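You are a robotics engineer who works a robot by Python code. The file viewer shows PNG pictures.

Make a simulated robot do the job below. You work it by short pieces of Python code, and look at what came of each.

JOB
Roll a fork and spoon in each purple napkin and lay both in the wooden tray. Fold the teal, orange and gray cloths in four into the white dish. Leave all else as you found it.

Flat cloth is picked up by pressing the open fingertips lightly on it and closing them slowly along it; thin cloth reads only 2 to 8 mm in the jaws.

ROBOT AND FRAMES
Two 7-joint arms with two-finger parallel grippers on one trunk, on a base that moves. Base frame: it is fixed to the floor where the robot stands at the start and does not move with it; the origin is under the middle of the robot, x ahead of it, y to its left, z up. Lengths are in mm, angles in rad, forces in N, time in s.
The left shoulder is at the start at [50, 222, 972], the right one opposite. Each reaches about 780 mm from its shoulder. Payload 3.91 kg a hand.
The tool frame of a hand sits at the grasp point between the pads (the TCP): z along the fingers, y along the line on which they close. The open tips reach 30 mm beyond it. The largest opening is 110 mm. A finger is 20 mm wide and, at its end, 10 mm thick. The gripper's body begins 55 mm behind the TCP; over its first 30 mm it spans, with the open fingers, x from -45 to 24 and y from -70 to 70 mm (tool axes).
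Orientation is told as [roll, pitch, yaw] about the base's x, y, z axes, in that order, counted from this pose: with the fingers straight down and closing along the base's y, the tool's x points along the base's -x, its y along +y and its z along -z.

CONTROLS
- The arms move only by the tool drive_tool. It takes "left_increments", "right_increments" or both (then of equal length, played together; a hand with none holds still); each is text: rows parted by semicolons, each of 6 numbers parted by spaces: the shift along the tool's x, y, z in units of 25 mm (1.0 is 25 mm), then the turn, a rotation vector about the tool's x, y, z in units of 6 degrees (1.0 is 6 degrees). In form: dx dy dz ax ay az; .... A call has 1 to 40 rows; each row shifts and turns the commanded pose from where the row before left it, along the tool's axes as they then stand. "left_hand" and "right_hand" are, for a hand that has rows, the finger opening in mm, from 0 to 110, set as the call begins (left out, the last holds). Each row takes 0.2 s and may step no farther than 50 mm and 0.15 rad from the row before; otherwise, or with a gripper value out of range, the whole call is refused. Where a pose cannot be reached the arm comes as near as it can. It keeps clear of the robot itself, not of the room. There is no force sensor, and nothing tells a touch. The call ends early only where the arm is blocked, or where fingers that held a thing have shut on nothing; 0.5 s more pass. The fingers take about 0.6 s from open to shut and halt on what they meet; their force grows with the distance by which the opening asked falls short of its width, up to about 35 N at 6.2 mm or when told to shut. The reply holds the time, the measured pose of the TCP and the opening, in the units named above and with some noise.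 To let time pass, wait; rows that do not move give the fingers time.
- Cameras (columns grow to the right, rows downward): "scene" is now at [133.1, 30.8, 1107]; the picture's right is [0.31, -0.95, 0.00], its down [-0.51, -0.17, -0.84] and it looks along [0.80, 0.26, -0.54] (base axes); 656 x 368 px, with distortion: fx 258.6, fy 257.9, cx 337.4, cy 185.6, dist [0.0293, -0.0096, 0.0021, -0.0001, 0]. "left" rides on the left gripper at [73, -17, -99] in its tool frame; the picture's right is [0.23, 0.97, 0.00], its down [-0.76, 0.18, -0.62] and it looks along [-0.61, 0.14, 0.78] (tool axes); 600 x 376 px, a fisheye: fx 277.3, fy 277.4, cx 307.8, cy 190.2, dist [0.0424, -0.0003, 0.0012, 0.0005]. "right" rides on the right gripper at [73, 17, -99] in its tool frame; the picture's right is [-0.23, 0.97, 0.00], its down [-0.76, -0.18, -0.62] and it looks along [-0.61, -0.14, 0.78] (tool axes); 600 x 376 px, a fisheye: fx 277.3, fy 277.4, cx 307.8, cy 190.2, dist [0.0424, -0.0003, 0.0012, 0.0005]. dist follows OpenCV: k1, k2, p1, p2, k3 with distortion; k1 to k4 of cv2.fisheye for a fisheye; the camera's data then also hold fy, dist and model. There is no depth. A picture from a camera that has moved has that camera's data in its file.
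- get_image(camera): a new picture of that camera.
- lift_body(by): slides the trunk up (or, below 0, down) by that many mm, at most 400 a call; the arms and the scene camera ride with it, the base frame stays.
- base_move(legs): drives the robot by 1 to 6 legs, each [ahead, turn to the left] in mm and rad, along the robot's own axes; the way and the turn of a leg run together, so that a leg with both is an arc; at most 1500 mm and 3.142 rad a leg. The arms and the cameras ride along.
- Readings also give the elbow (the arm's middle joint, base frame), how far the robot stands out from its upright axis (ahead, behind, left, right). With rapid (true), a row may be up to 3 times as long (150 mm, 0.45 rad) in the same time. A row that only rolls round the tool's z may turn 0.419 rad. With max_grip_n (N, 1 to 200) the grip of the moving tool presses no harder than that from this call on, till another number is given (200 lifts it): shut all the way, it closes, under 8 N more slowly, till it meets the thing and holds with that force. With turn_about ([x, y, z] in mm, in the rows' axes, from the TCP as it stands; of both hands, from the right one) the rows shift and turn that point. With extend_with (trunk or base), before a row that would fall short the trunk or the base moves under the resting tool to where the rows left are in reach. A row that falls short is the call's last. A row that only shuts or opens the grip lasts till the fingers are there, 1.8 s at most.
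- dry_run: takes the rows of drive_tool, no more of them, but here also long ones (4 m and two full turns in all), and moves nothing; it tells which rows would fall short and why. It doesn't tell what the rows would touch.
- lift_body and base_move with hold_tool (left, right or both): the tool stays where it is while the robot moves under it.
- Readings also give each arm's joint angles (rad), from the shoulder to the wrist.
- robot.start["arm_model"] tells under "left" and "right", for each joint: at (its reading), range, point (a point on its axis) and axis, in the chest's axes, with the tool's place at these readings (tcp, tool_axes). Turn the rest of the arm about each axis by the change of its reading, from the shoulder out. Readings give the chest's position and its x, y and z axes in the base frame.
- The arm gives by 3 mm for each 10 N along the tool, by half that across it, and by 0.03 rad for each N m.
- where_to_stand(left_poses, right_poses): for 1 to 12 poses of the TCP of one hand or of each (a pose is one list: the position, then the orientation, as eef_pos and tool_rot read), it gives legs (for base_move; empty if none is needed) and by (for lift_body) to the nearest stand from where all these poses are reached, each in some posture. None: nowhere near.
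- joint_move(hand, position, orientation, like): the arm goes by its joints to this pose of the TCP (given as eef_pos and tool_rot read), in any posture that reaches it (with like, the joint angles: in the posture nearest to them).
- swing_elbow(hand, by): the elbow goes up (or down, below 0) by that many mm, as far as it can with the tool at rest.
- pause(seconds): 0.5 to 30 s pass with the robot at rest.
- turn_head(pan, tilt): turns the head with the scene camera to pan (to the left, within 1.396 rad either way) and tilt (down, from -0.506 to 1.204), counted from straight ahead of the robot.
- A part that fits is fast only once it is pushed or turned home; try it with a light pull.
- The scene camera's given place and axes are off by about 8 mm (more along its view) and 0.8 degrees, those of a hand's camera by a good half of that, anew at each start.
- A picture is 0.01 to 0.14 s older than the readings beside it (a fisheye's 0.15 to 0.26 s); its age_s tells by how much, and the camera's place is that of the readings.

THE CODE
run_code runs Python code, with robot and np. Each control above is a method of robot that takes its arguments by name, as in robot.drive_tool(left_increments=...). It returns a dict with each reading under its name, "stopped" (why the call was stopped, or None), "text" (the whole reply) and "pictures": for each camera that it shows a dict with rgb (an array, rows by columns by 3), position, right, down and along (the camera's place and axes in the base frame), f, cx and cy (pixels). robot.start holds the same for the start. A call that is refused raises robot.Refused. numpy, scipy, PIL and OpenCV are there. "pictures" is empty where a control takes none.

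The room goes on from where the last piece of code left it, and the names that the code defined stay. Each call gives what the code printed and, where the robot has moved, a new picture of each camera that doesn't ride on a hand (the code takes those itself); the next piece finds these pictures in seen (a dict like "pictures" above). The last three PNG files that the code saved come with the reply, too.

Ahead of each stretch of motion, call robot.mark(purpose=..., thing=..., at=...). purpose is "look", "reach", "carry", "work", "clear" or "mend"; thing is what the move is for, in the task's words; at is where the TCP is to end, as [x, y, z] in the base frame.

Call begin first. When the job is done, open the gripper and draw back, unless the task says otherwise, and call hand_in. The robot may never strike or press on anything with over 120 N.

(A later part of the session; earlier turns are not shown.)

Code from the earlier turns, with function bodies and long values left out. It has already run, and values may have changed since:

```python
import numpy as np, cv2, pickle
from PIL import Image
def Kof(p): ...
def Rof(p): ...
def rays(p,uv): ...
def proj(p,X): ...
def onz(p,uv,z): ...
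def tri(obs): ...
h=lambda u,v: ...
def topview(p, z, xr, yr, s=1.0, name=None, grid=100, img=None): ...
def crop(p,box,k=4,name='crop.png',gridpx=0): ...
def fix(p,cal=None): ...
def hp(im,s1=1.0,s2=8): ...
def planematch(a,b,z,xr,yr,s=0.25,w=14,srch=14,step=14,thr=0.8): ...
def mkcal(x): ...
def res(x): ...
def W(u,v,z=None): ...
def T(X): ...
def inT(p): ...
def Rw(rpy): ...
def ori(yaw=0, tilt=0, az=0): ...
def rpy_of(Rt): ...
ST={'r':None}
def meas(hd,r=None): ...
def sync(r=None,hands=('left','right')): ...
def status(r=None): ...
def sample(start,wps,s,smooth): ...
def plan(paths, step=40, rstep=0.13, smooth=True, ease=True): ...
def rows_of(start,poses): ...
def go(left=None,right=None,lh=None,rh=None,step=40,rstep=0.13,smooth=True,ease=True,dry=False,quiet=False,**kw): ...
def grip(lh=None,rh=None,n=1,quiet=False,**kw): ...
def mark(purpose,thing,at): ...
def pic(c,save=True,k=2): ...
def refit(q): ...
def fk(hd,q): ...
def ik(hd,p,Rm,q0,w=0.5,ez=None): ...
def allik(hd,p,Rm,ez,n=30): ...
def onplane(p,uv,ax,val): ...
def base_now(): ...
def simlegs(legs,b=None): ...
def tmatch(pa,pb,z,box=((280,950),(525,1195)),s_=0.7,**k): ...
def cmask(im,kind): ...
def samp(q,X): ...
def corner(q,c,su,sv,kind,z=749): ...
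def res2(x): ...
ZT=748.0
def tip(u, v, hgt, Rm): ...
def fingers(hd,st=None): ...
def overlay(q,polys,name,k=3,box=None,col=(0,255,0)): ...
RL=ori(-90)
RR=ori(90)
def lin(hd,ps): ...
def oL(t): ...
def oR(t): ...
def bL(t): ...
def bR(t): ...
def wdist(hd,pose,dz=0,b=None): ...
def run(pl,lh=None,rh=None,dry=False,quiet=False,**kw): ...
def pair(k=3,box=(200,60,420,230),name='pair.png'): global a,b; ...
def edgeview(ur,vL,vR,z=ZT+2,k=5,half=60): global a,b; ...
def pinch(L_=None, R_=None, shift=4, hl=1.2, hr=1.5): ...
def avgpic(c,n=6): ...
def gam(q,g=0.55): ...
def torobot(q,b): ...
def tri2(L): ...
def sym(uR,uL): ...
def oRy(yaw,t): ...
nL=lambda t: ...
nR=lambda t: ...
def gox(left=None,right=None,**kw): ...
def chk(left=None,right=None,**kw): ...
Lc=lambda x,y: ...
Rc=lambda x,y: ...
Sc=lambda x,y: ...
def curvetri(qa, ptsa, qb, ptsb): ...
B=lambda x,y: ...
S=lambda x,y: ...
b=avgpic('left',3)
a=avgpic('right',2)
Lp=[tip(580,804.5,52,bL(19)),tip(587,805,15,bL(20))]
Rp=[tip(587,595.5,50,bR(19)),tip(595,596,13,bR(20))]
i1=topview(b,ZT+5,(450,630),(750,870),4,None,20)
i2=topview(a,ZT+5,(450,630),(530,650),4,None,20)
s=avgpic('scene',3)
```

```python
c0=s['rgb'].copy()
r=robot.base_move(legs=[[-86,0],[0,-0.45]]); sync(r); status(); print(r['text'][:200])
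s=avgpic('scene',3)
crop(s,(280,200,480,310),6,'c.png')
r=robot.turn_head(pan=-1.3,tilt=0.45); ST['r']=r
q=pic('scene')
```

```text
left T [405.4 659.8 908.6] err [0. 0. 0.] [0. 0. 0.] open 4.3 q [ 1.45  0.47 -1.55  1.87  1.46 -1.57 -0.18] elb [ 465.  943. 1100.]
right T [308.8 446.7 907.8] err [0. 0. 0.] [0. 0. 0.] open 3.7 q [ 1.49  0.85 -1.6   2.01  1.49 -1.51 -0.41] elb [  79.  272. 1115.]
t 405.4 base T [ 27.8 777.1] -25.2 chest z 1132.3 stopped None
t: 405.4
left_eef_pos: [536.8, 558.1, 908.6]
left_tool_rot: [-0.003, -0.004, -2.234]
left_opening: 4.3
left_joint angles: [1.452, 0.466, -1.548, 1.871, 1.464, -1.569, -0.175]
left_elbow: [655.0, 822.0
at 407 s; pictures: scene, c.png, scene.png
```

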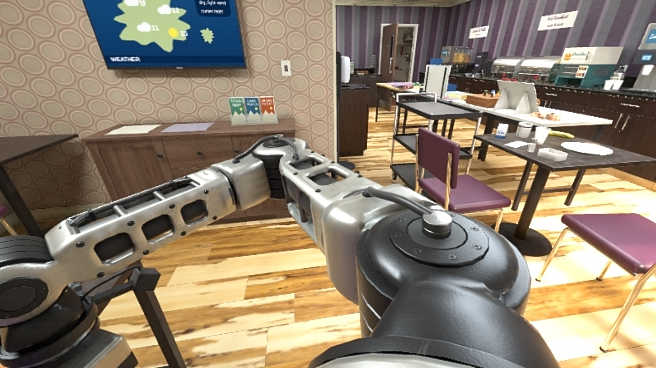

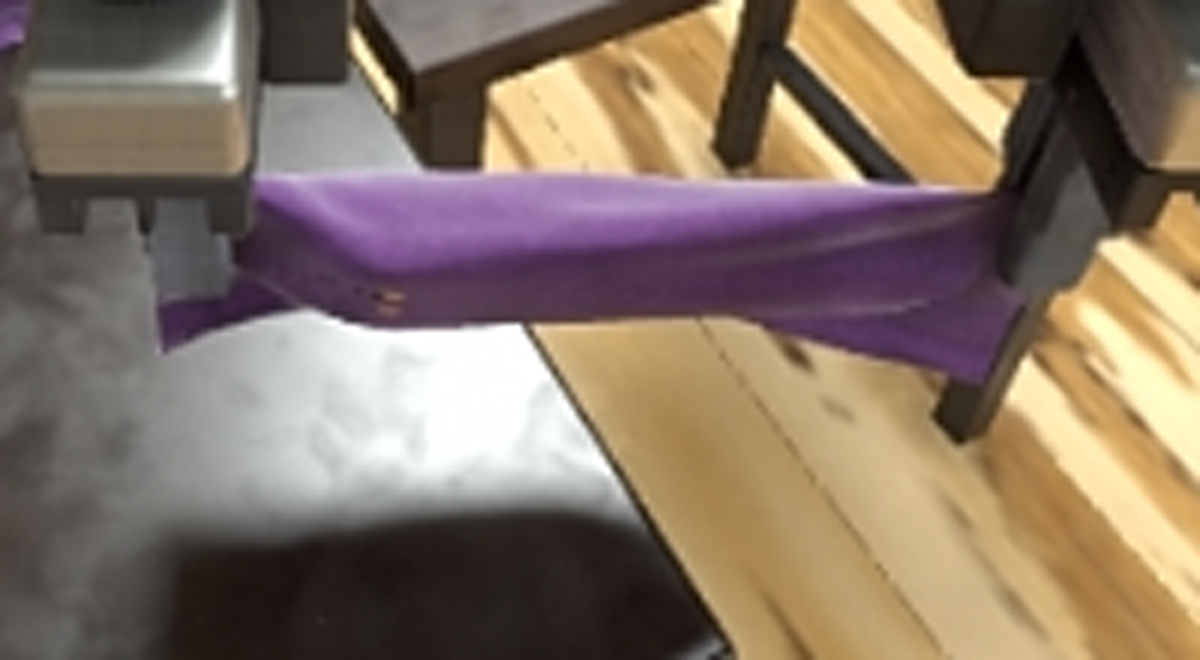

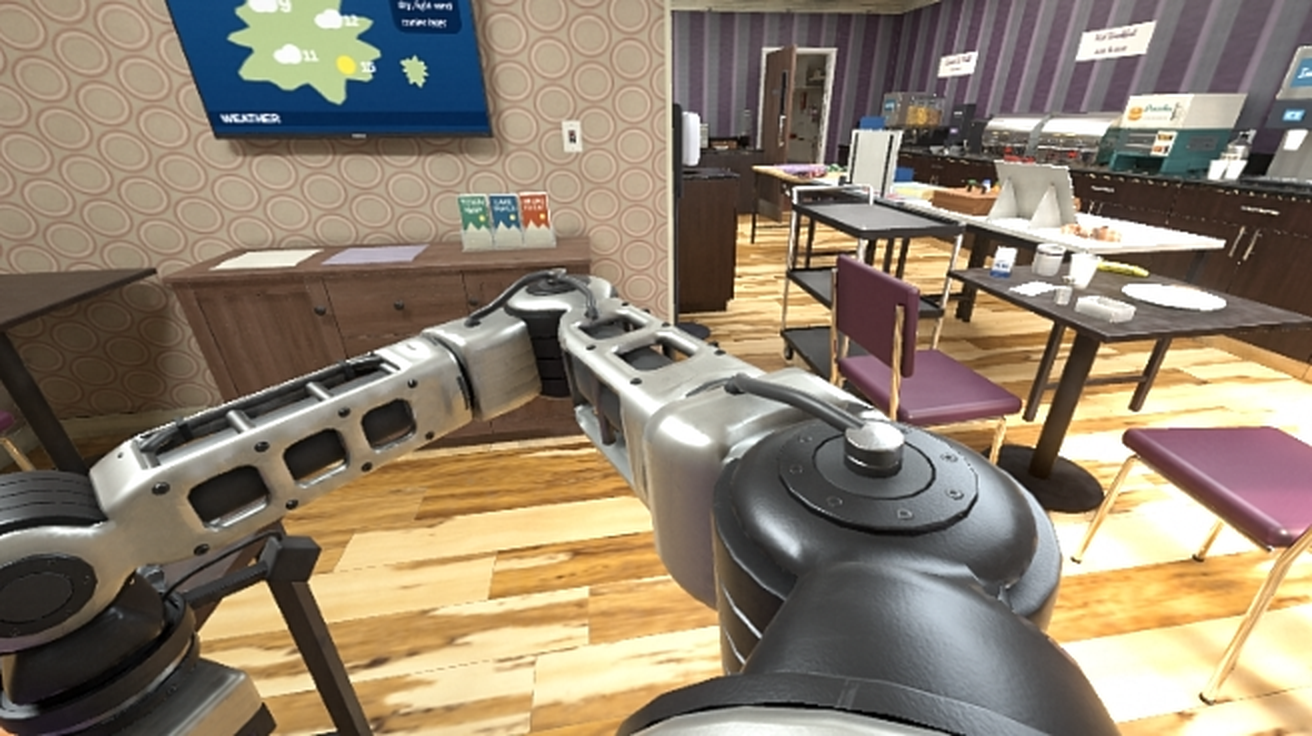

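```python
print(onz(q,[(602,349),(537,280),(180,368)],0))
r=robot.turn_head(pan=0,tilt=0.68); ST['r']=r
b0=base_now(); legs=[[0,-np.pi/2-b0[2]],[237,0],[272*np.radians(97),np.radians(97)]]
print(simlegs(legs))
r=robot.base_move(legs=legs); sync(r); status(); print(r['text'][:100])
s=avgpic('scene',3)
topview(s,786,(500,1000),(-120,600),1.8,'top.png',50)
crop(s,(280,190,480,300),6,'c.png')
```

```text
[[-1314.11    76.44     0.  ]
 [-1368.19  -347.16     0.  ]
 [  655.85  -156.89     0.  ]]
[[28, 777, np.float64(-90.0)], [28, 540, np.float64(-90.0)], [333, 270, np.float64(7.0)]]
left T [713.3 373.9 908.7] err [0. 0. 0.] [0. 0. 0.] open 4.2 q [ 1.45  0.46 -1.55  1.87  1.46 -1.57 -0.18] elb [ 610.  645. 1100.]
right T [746.3 142.5 907.5] err [0. 0. 0.] [0. 0. 0.] open 3.4 q [ 1.49  0.86 -1.6   2.01  1.49 -1.51 -0.41] elb [ 646. -128. 1115.]
t 448.6 base T [333.  270.1] 7.3 chest z 1132.3 stopped None
t: 448.6
left_eef_pos: [776.6, 213.1, 908.7]
left_tool_rot: [-0.003, -0.005, -1.669]
left_opening: 4
at 449 s; pictures: scene, top.png, c.png
```

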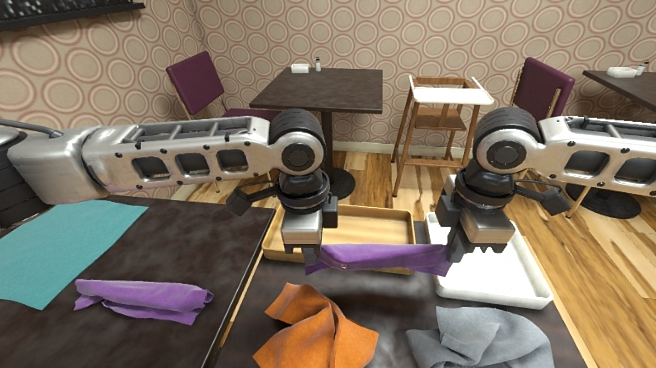

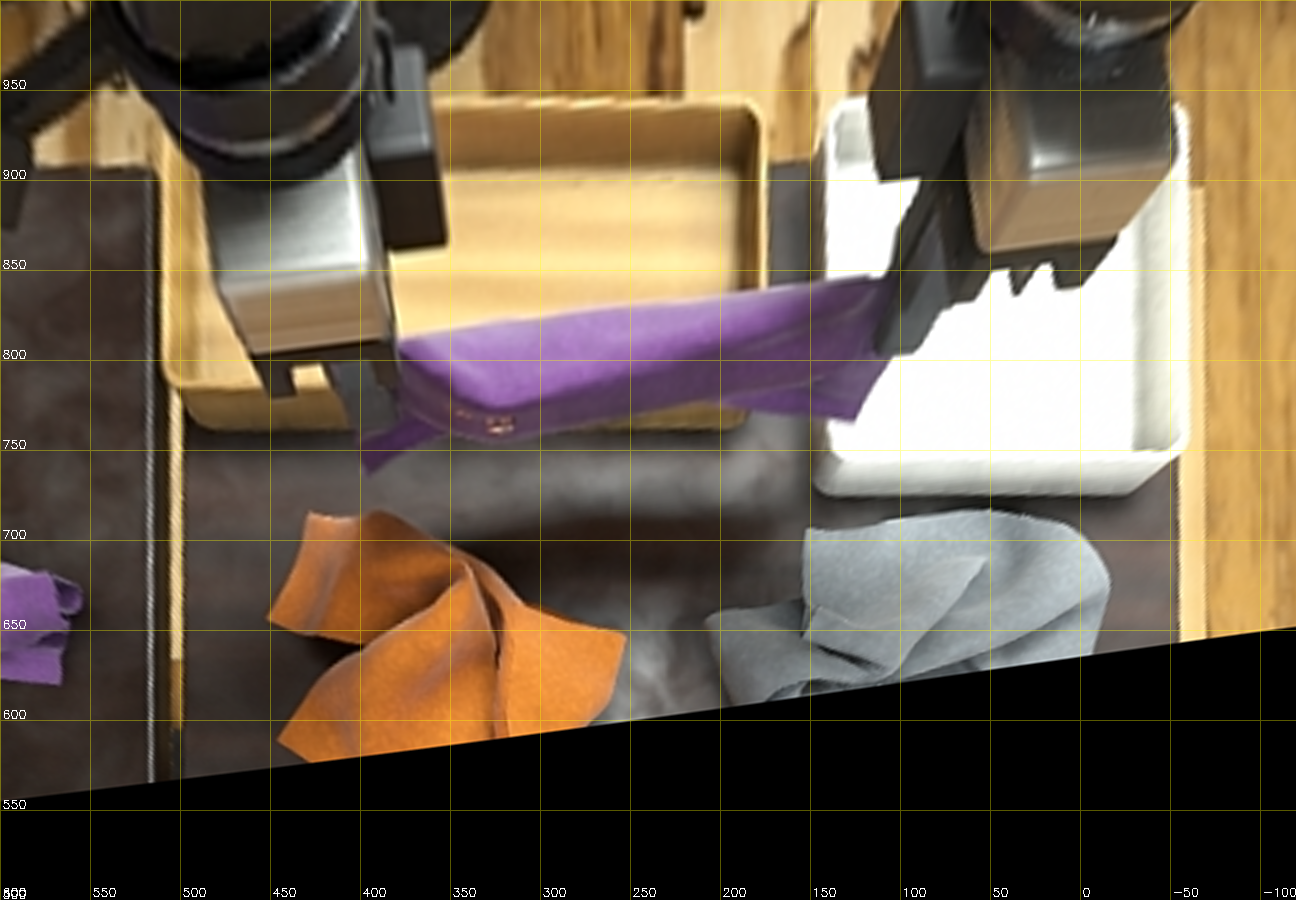

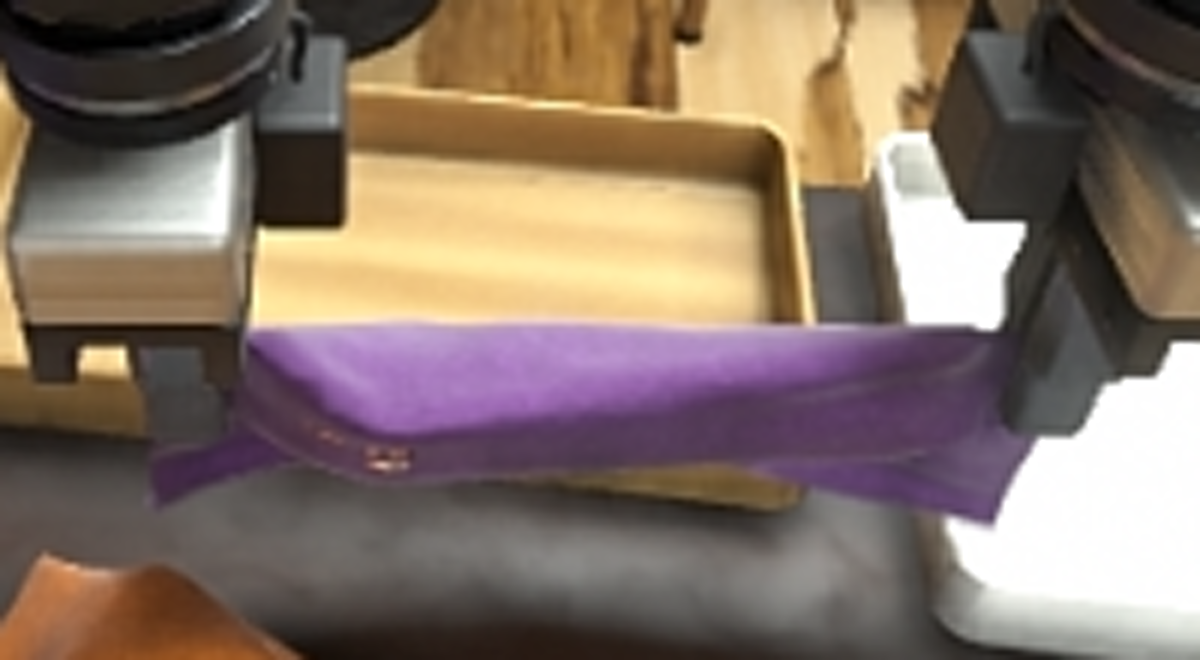

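```python
pl,pr=[meas(h)[0]+30*meas(h)[1][:,2] for h in('left','right')]; sep=np.linalg.norm(pl-pr); print(sep)
sep=233.6
mark('carry','napkin roll 2',tip(898,459,5,RL)[0])
gox(left=[tip(790,430,122,ori(-87,3,180)),tip(832,459,78,bL(6))],right=[tip(803,430-233.2,122,ori(93,3,180)),tip(835,459-sep,78,bR(6))],step=[35,25])
s=avgpic('scene',3); a=avgpic('right',2); b=avgpic('left',3)
Image.fromarray(np.hstack([b['rgb'],a['rgb']])).resize((1800,564),Image.BICUBIC).save('pair.png')
crop(s,(240,180,450,290),6,'c.png',20)
```

```text
233.49072224604046
left T [834.6 459.5 855. ] err [-0.6  0.5 -0.8] [ 0.1  0.  -0.1] open 4.2 q [ 1.38  0.38 -1.54  1.18  1.49 -1.54 -0.9 ] elb [ 619.  623. 1079.]
right T [838.4 226.4 855.6] err [ 0.3  1.  -0.2] [-0.  -0.1 -0.2] open 3.4 q [ 1.4   0.42 -1.59  1.33  1.52 -1.5  -0.53] elb [ 698.  -11. 1083.]
t 450.5 base T [333.3 270.1] 7.3 chest z 1132.3 stopped None
at 451 s; pictures: scene, pair.png, c.png
```

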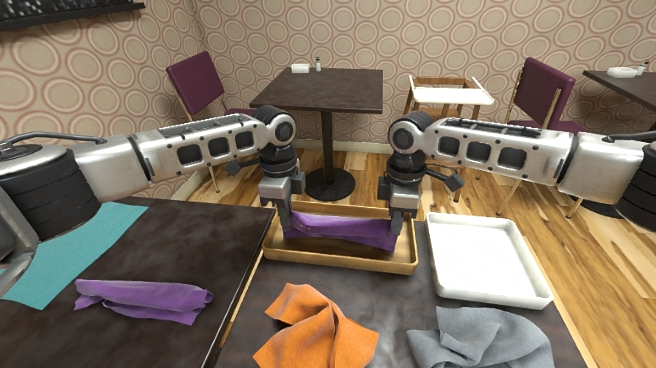

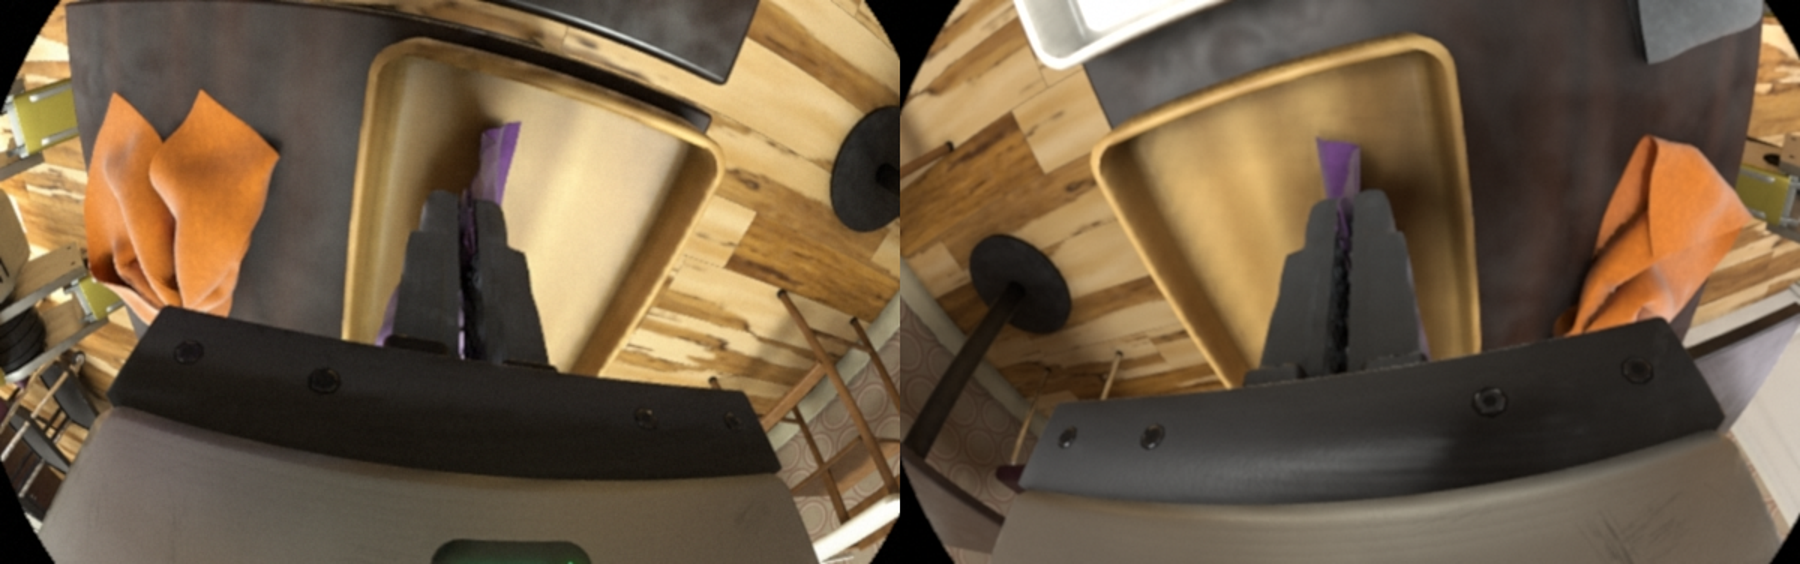

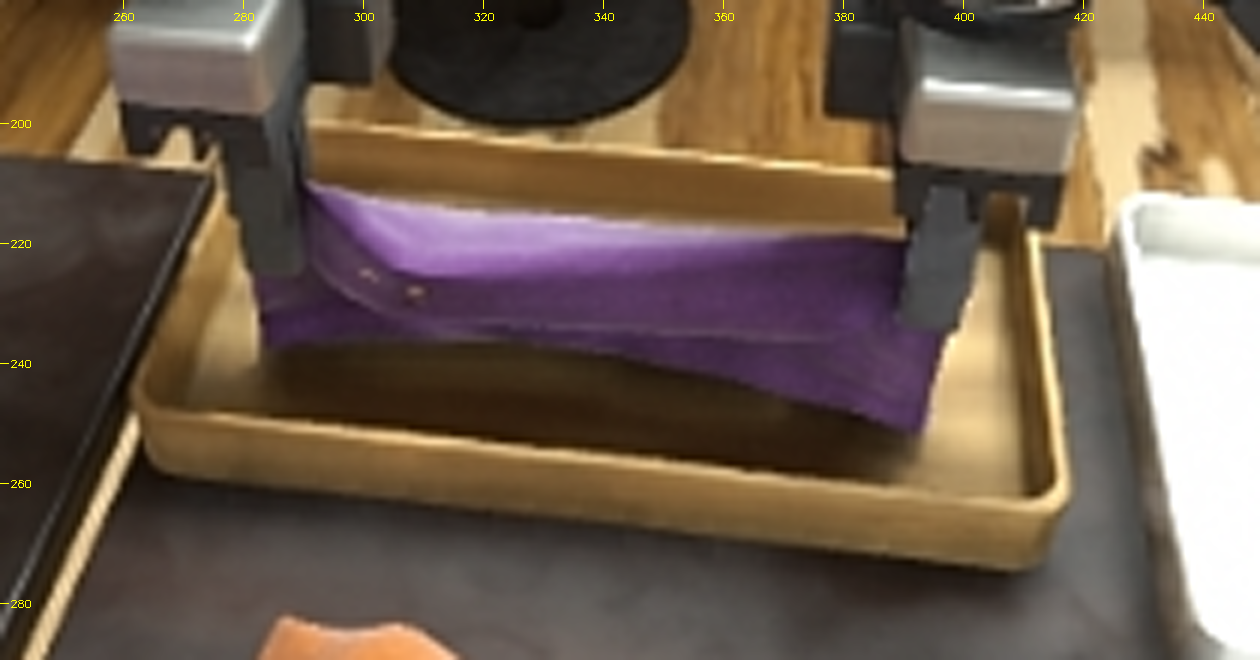

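```python
rows=[]
for z in (786,748):
    rows.append(np.hstack([topview(b,z,(760,970),(400,540),2.6,None,20),topview(s,z,(760,970),(150,540),2.6,None,20)[:, :],topview(a,z,(760,970),(150,290),2.6,None,20)]))
Image.fromarray(np.vstack(rows)).save('e.png')
print(tri([(s,(240+265/6,180+348/6)),(b,(520/1.5,122/1.5))]),tri([(s,(240+920/6,180+433/6)),(a,((1317-900)/1.5,139/1.5))]))
```

```text
(array([851.1, 479.2, 744.8]), [1.4, 1.4]) (array([845.4, 217.7, 742.5]), [2.0, 2.0])
at 451 s; pictures: e.png
```

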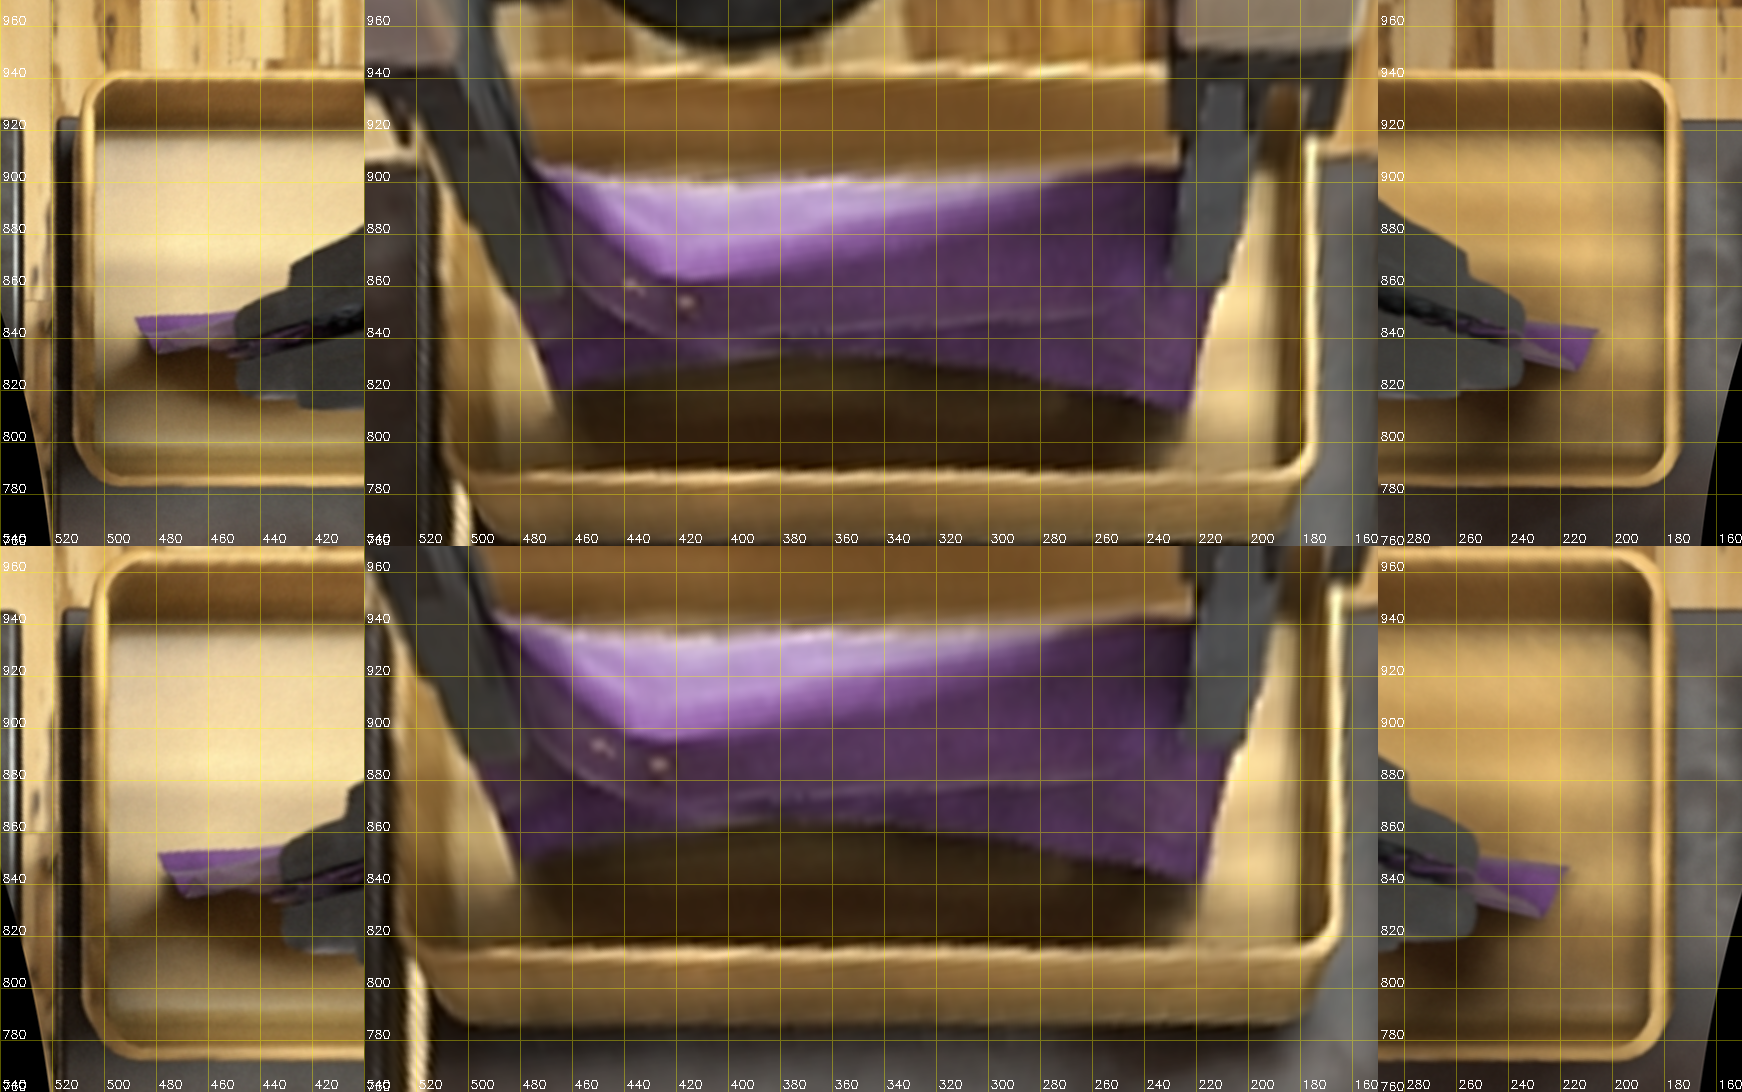

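```python
vL,vR=459,459-sep
P=[(872,86,-3),(898,84,0),(896,72,0),(868,38,0)]
mk=lambda v,f:[tip(u,v,h,f(t_)) for u,h,t_ in P]
tL=lambda t_:oL(t_) if t_>=0 else bL(-t_); tR=lambda t_:oR(t_) if t_>=0 else bR(-t_)
gox(left=mk(vL,tL),right=mk(vR,tR),step=[25,18,10,12])
s=avgpic('scene',3)
crop(s,(240,180,450,290),6,'c.png')
pair(2,(100,0,500,300))
```

```text
left T [868.  459.1 815.6] err [ 0.   0.1 -0.4] [0.1 0.1 0.3] open 4.2 q [ 1.33  0.31 -1.59  1.02  1.42 -1.38 -0.96] elb [ 625.  602. 1064.]
right T [868.  225.4 816. ] err [ 0. -0.  0.] [0.1 0.1 0. ] open 3.4 q [ 1.35  0.37 -1.64  1.22  1.43 -1.36 -0.58] elb [ 698.    1. 1070.]
t 452.8 base T [333.3 270.1] 7.3 chest z 1132.5 stopped None
at 453 s; pictures: scene, c.png, pair.png
```

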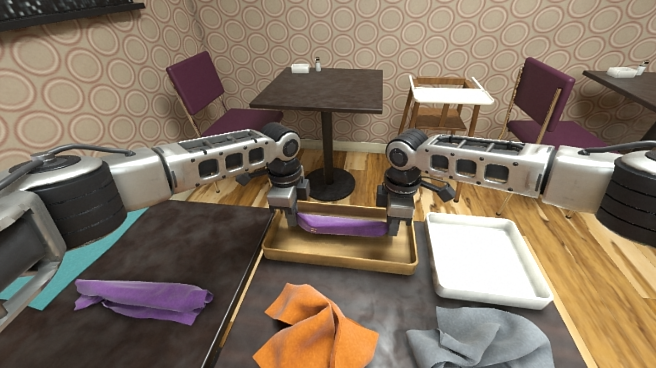

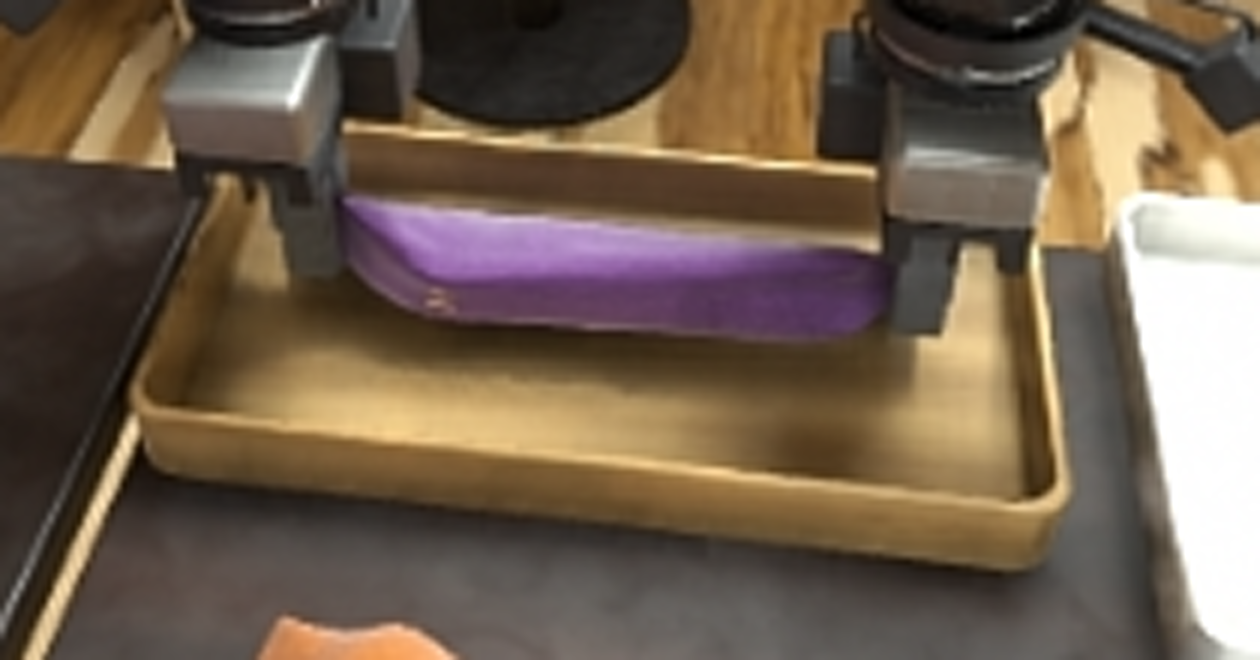

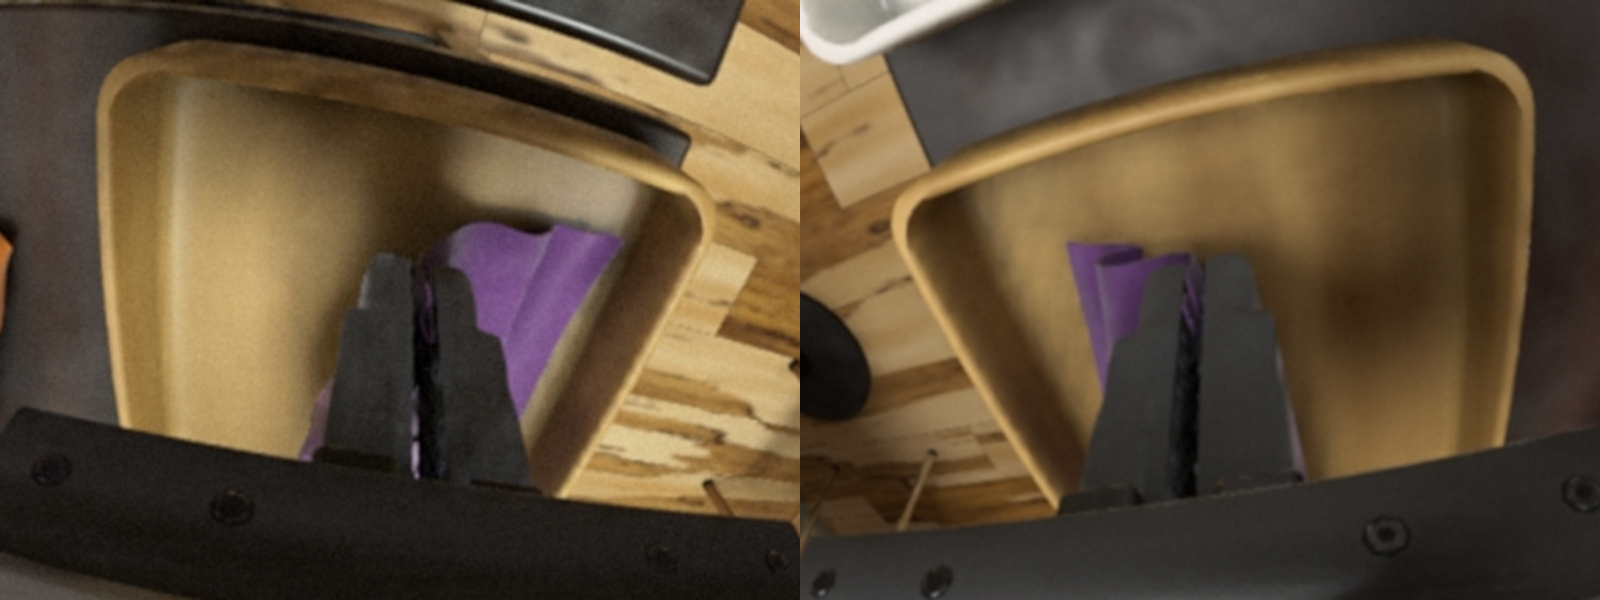

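```python
P=[(886,27,5),(901,14,10),(904,9,12)]
gox(left=mk(vL,tL),right=mk(vR,tR),step=[12,10,6])
s=avgpic('scene',2)
pair(2,(100,0,500,300),'p0.png')
mark('clear','napkin roll 2',tip(880,465,100,oL(12))[0])
run({'left':[tip(903,vL,h,oL(12)) for h in(9,10,11)],'right':[tip(903,vR,h,oR(12)) for h in(9,10,11)]},lh=26,rh=26,quiet=True)
gox(left=[tip(896,vL+5,55,oL(12)),tip(860,vL+10,110,oL(8))],right=[tip(896,vR-5,55,oR(12)),tip(860,vR-5,110,oR(8))],step=[18,35])
s=avgpic('scene',3)
topview(s,765,(760,970),(150,540),3,'top.png',50)
pair(2,(100,0,500,300))
```

```text
left T [898.  458.8 788.3] err [ 0.2 -0.2  2. ] [-0.3 -0.4  0.1] open 4.2 q [ 1.28  0.32 -1.61  1.04  1.26 -1.14 -0.91] elb [ 619.  605. 1048.]
right T [897.5 226.2 787.2] err [-0.3  0.8  0.9] [ 0.1 -0.1  0. ] open 3.4 q [ 1.31  0.36 -1.7   1.21  1.22 -1.18 -0.49] elb [ 695.    2. 1057.]
t 454.5 base T [333.3 270.1] 7.3 chest z 1132.6 stopped None
right err [0.8 0.9 0.9]
left T [855.5 469.7 887.8] err [-0.3  0.7  0.1] [ 0.1 -0.  -0. ] open 26.1 q [ 1.44  0.49 -1.56  1.37  1.37 -1.4  -0.8 ] elb [ 607.  652. 1098.]
right T [855.7 220.  888.1] err [-0.2 -0.4  0.4] [-0.1 -0.1 -0.1] open 26.4 q [ 1.48  0.5  -1.62  1.52  1.36 -1.42 -0.4 ] elb [ 695.  -33. 1107.]
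t 457.0 base T [333.3 270.1] 7.3 chest z 1133.0 stopped None
at 457 s; pictures: scene, p0.png, top.png, pair.png
```

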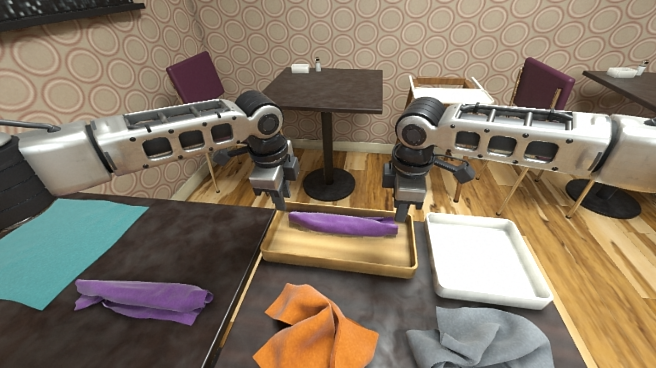

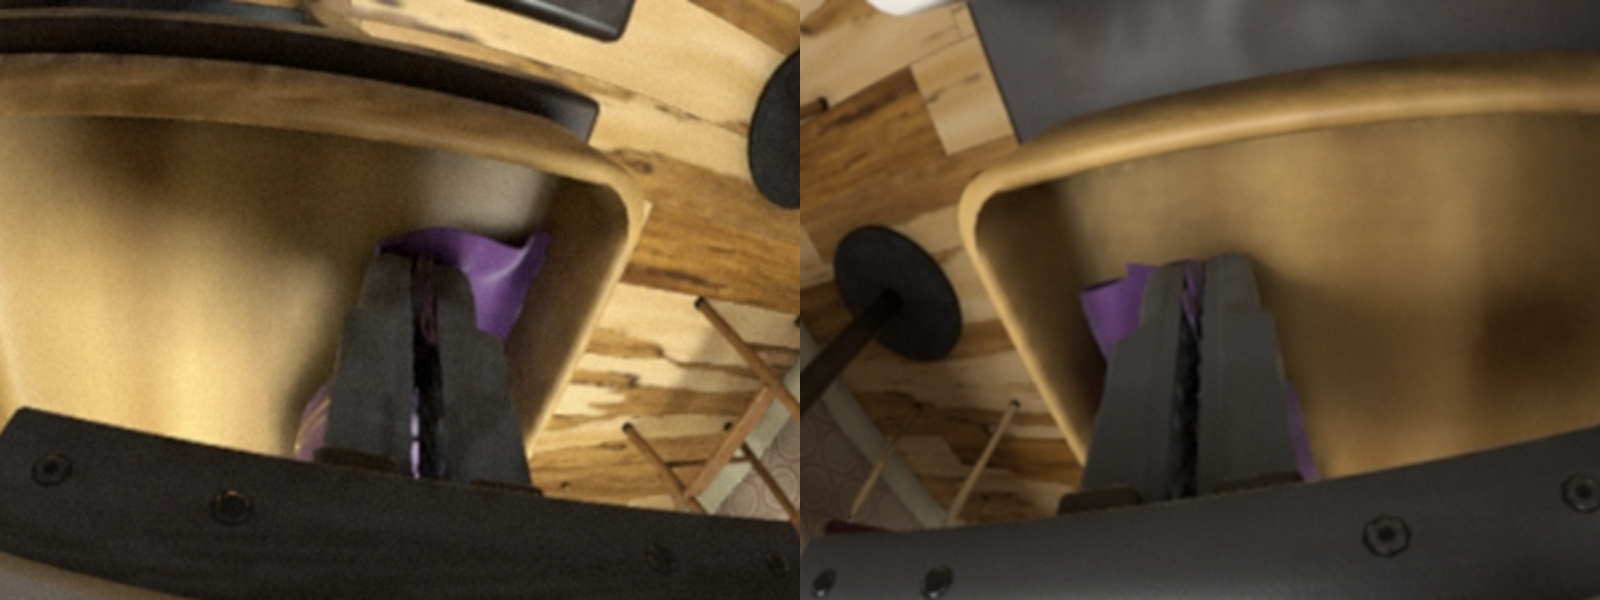

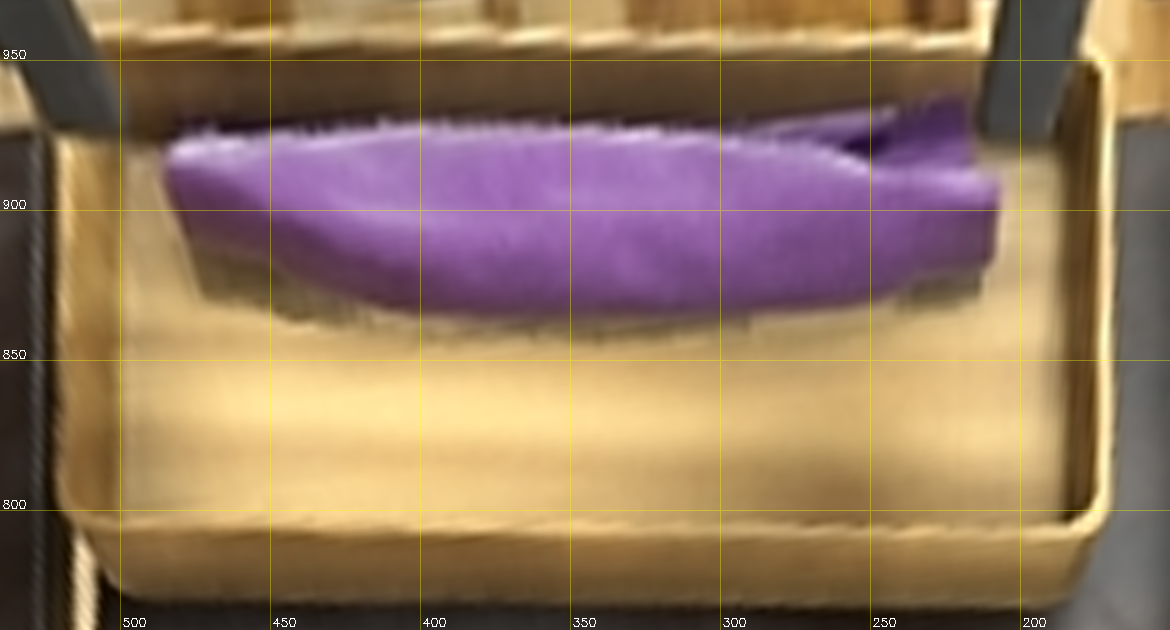

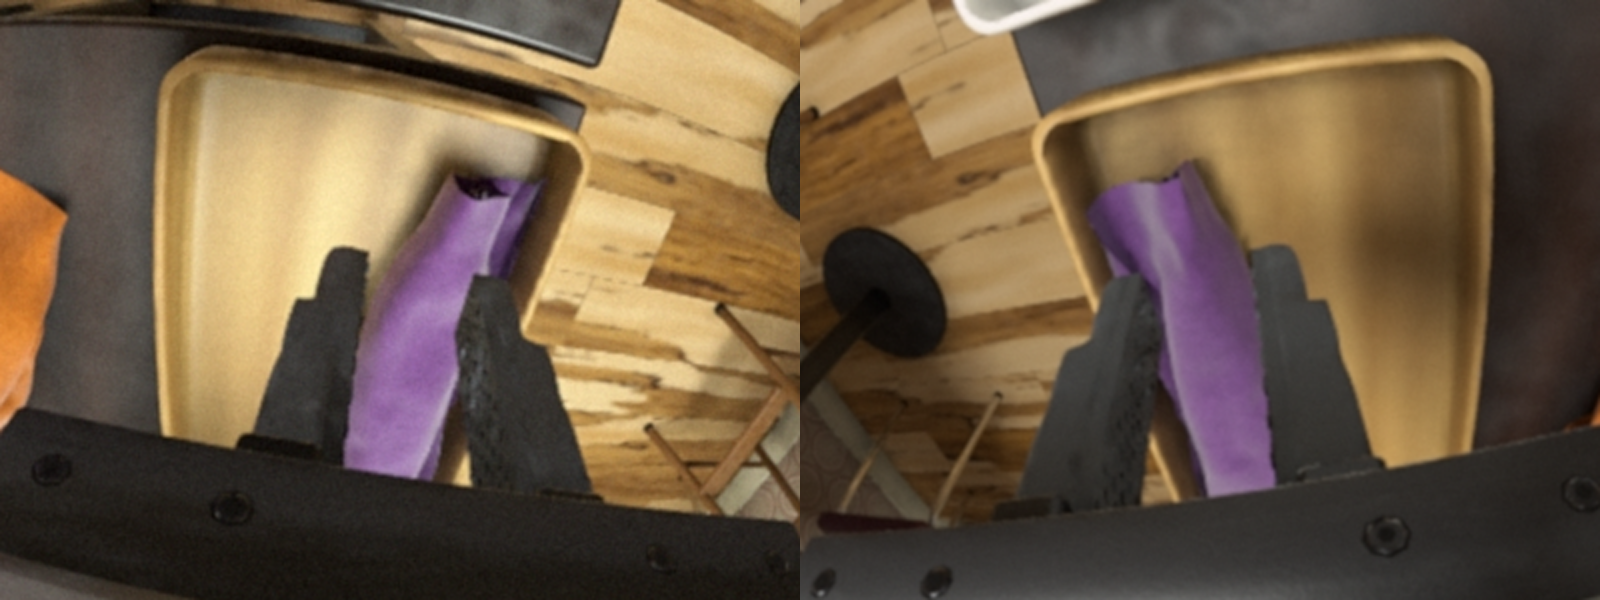

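```python
a=avgpic('right',4); b=avgpic('left',5)
def gimg(q,g): 
    x=gam(q,g); return x['rgb'] if isinstance(x,dict) else x
Image.fromarray(np.hstack([cv2.resize(gimg(b,0.65)[60:200,270:400],None,fx=6,fy=6,interpolation=cv2.INTER_CUBIC),cv2.resize(gimg(a,0.65)[60:200,215:345],None,fx=6,fy=6,interpolation=cv2.INTER_CUBIC)])).save('pair.png')
topview(s,ZT+12,(590,760),(540,880),3.5,'top.png',20)
for hdg in (25,30,35,40):
    bb=np.array([333.3,270.1,np.radians(hdg)])
    print(hdg,wdist('left',tip(670,824,2,RL),0,bb),wdist('right',tip(668,589,2,RR),0,bb))
```

```text
25 534 560
30 551 544
35 569 526
40 587 509
at 457 s; pictures: pair.png, top.png
```

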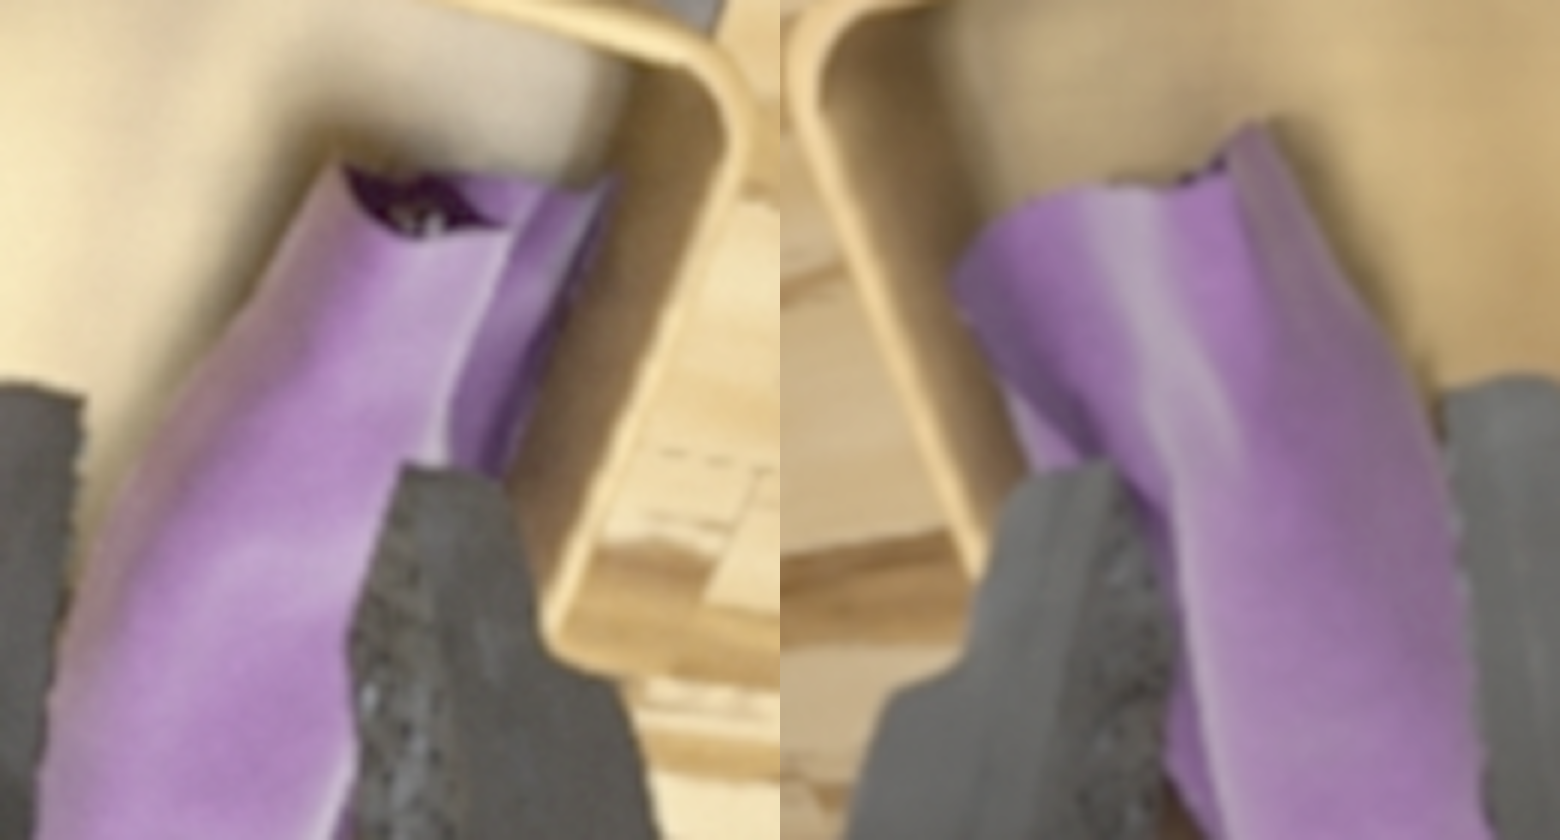

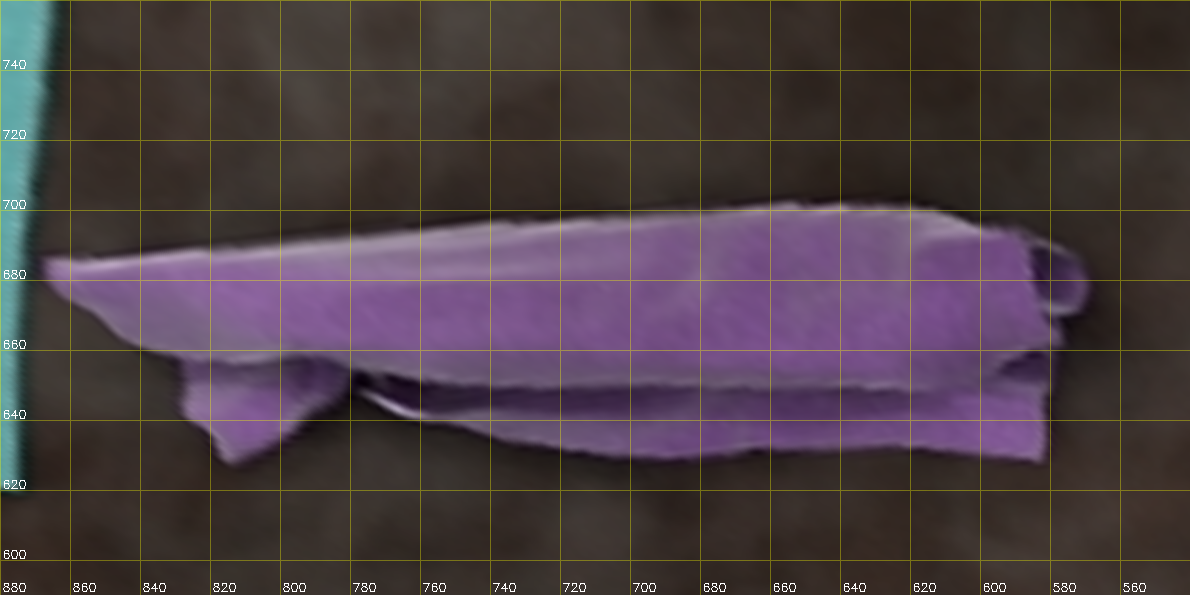

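```python
i1=topview(b,762,(840,960),(400,520),5,None,10,img=gimg(b,0.7)); i2=topview(a,762,(840,960),(170,290),5,None,10,img=gimg(a,0.7))
Image.fromarray(np.hstack([i1,i2])).save('e.png')
crop(s,(275,195,415,245),9,'c.png',10)
LB=lambda x,y:(270+x/6-.4,60+y/6-.4); RB=lambda x,y:(215+(x-780)/6-.4,60+y/6-.4)
print(tri([(b,LB(508,230)),(s,(288.5,213))]),tri([(a,RB(1260,120)),(s,(398.5,227))]))
```

```text
(array([907.5, 478.1, 780. ]), [4.8, 4.8]) (array([875.6, 205.9, 791.5]), [4.7, 4.7])
at 457 s; pictures: e.png, c.png
```

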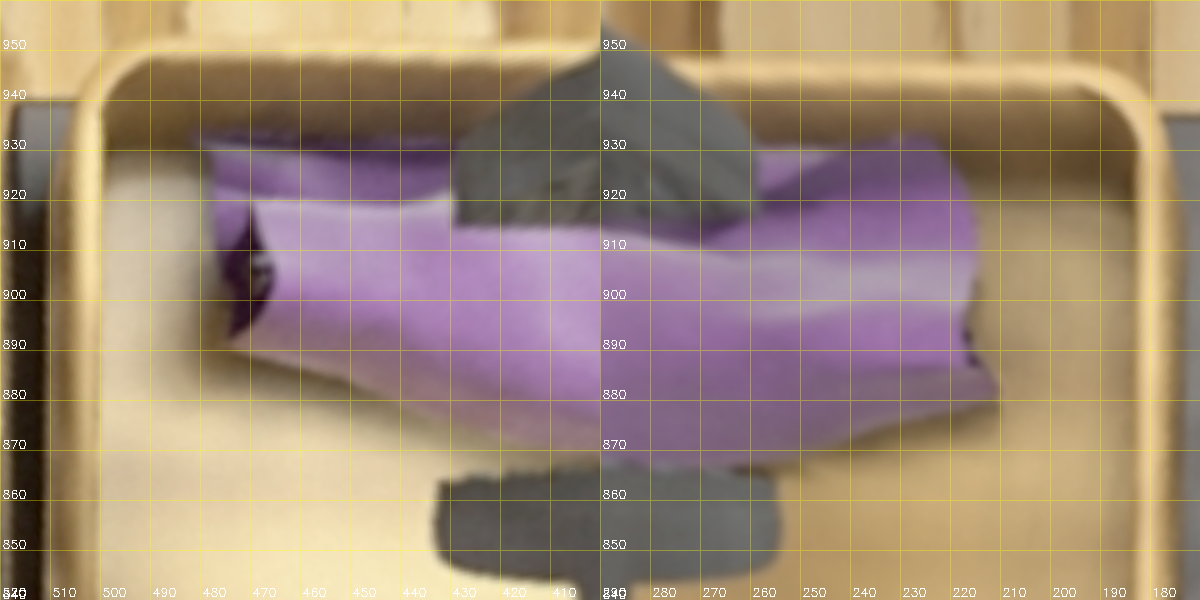

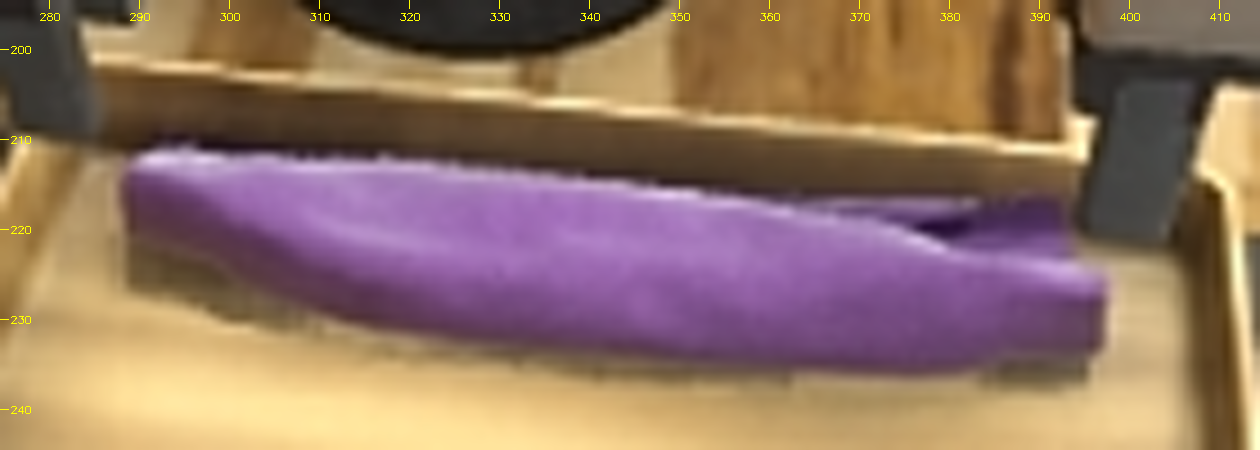

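```python
mark('mend','napkin roll 2: lay its tail underneath',tip(899,460,5.5,oL(6))[0])
gox(left=[tip(893,461,55,oL(6)),tip(898,460,14,oL(6)),tip(899,460,5.5,oL(6))],right=[tip(889,225,55,oR(6)),tip(894,226,14,oR(6)),tip(895,226,5.5,oR(6))],step=[30,18,6],lh=42,rh=44)
run({'left':[tip(899,460-0.5*f,5.5-1.5*f,oL(6)) for f in(.1,.4,.7,1,1)],'right':[tip(895+1*f,226+1*f,5.5-1.5*f,oR(6)) for f in(.1,.4,.7,1,1)]},lh=0,rh=0,max_grip_n=7)
pair(2,(100,0,500,300))
```

```text
left T [894.8 461.  787.3] err [-1.  1.  4.] [-0.1  0.1  0.1] open 42.2 q [ 1.29  0.25 -1.61  0.89  1.37 -1.23 -1.02] elb [ 628.  585. 1051.]
right T [891.5 226.4 788.3] err [-0.3  0.4  5. ] [-0.1 -0.3 -0.1] open 44.5 q [ 1.31  0.33 -1.68  1.13  1.33 -1.23 -0.58] elb [ 697.   12. 1058.]
t 458.6 base T [333.2 270.1] 7.3 chest z 1132.6 stopped None
left T [895.4 460.6 785.5] err [-0.4  1.1  3.7] [0.2 0.1 0. ] open 8.0 q [ 1.29  0.25 -1.61  0.88  1.36 -1.23 -1.02] elb [ 628.  584. 1050.]
right T [893.3 227.7 786.5] err [0.4 0.7 4.7] [-0.1 -0.2  0. ] open 5.0 q [ 1.31  0.32 -1.68  1.12  1.33 -1.23 -0.59] elb [ 697.   15. 1056.]
t 462.4 base T [333.3 270.1] 7.3 chest z 1132.2 stopped None
at 462 s; pictures: scene, pair.png
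```

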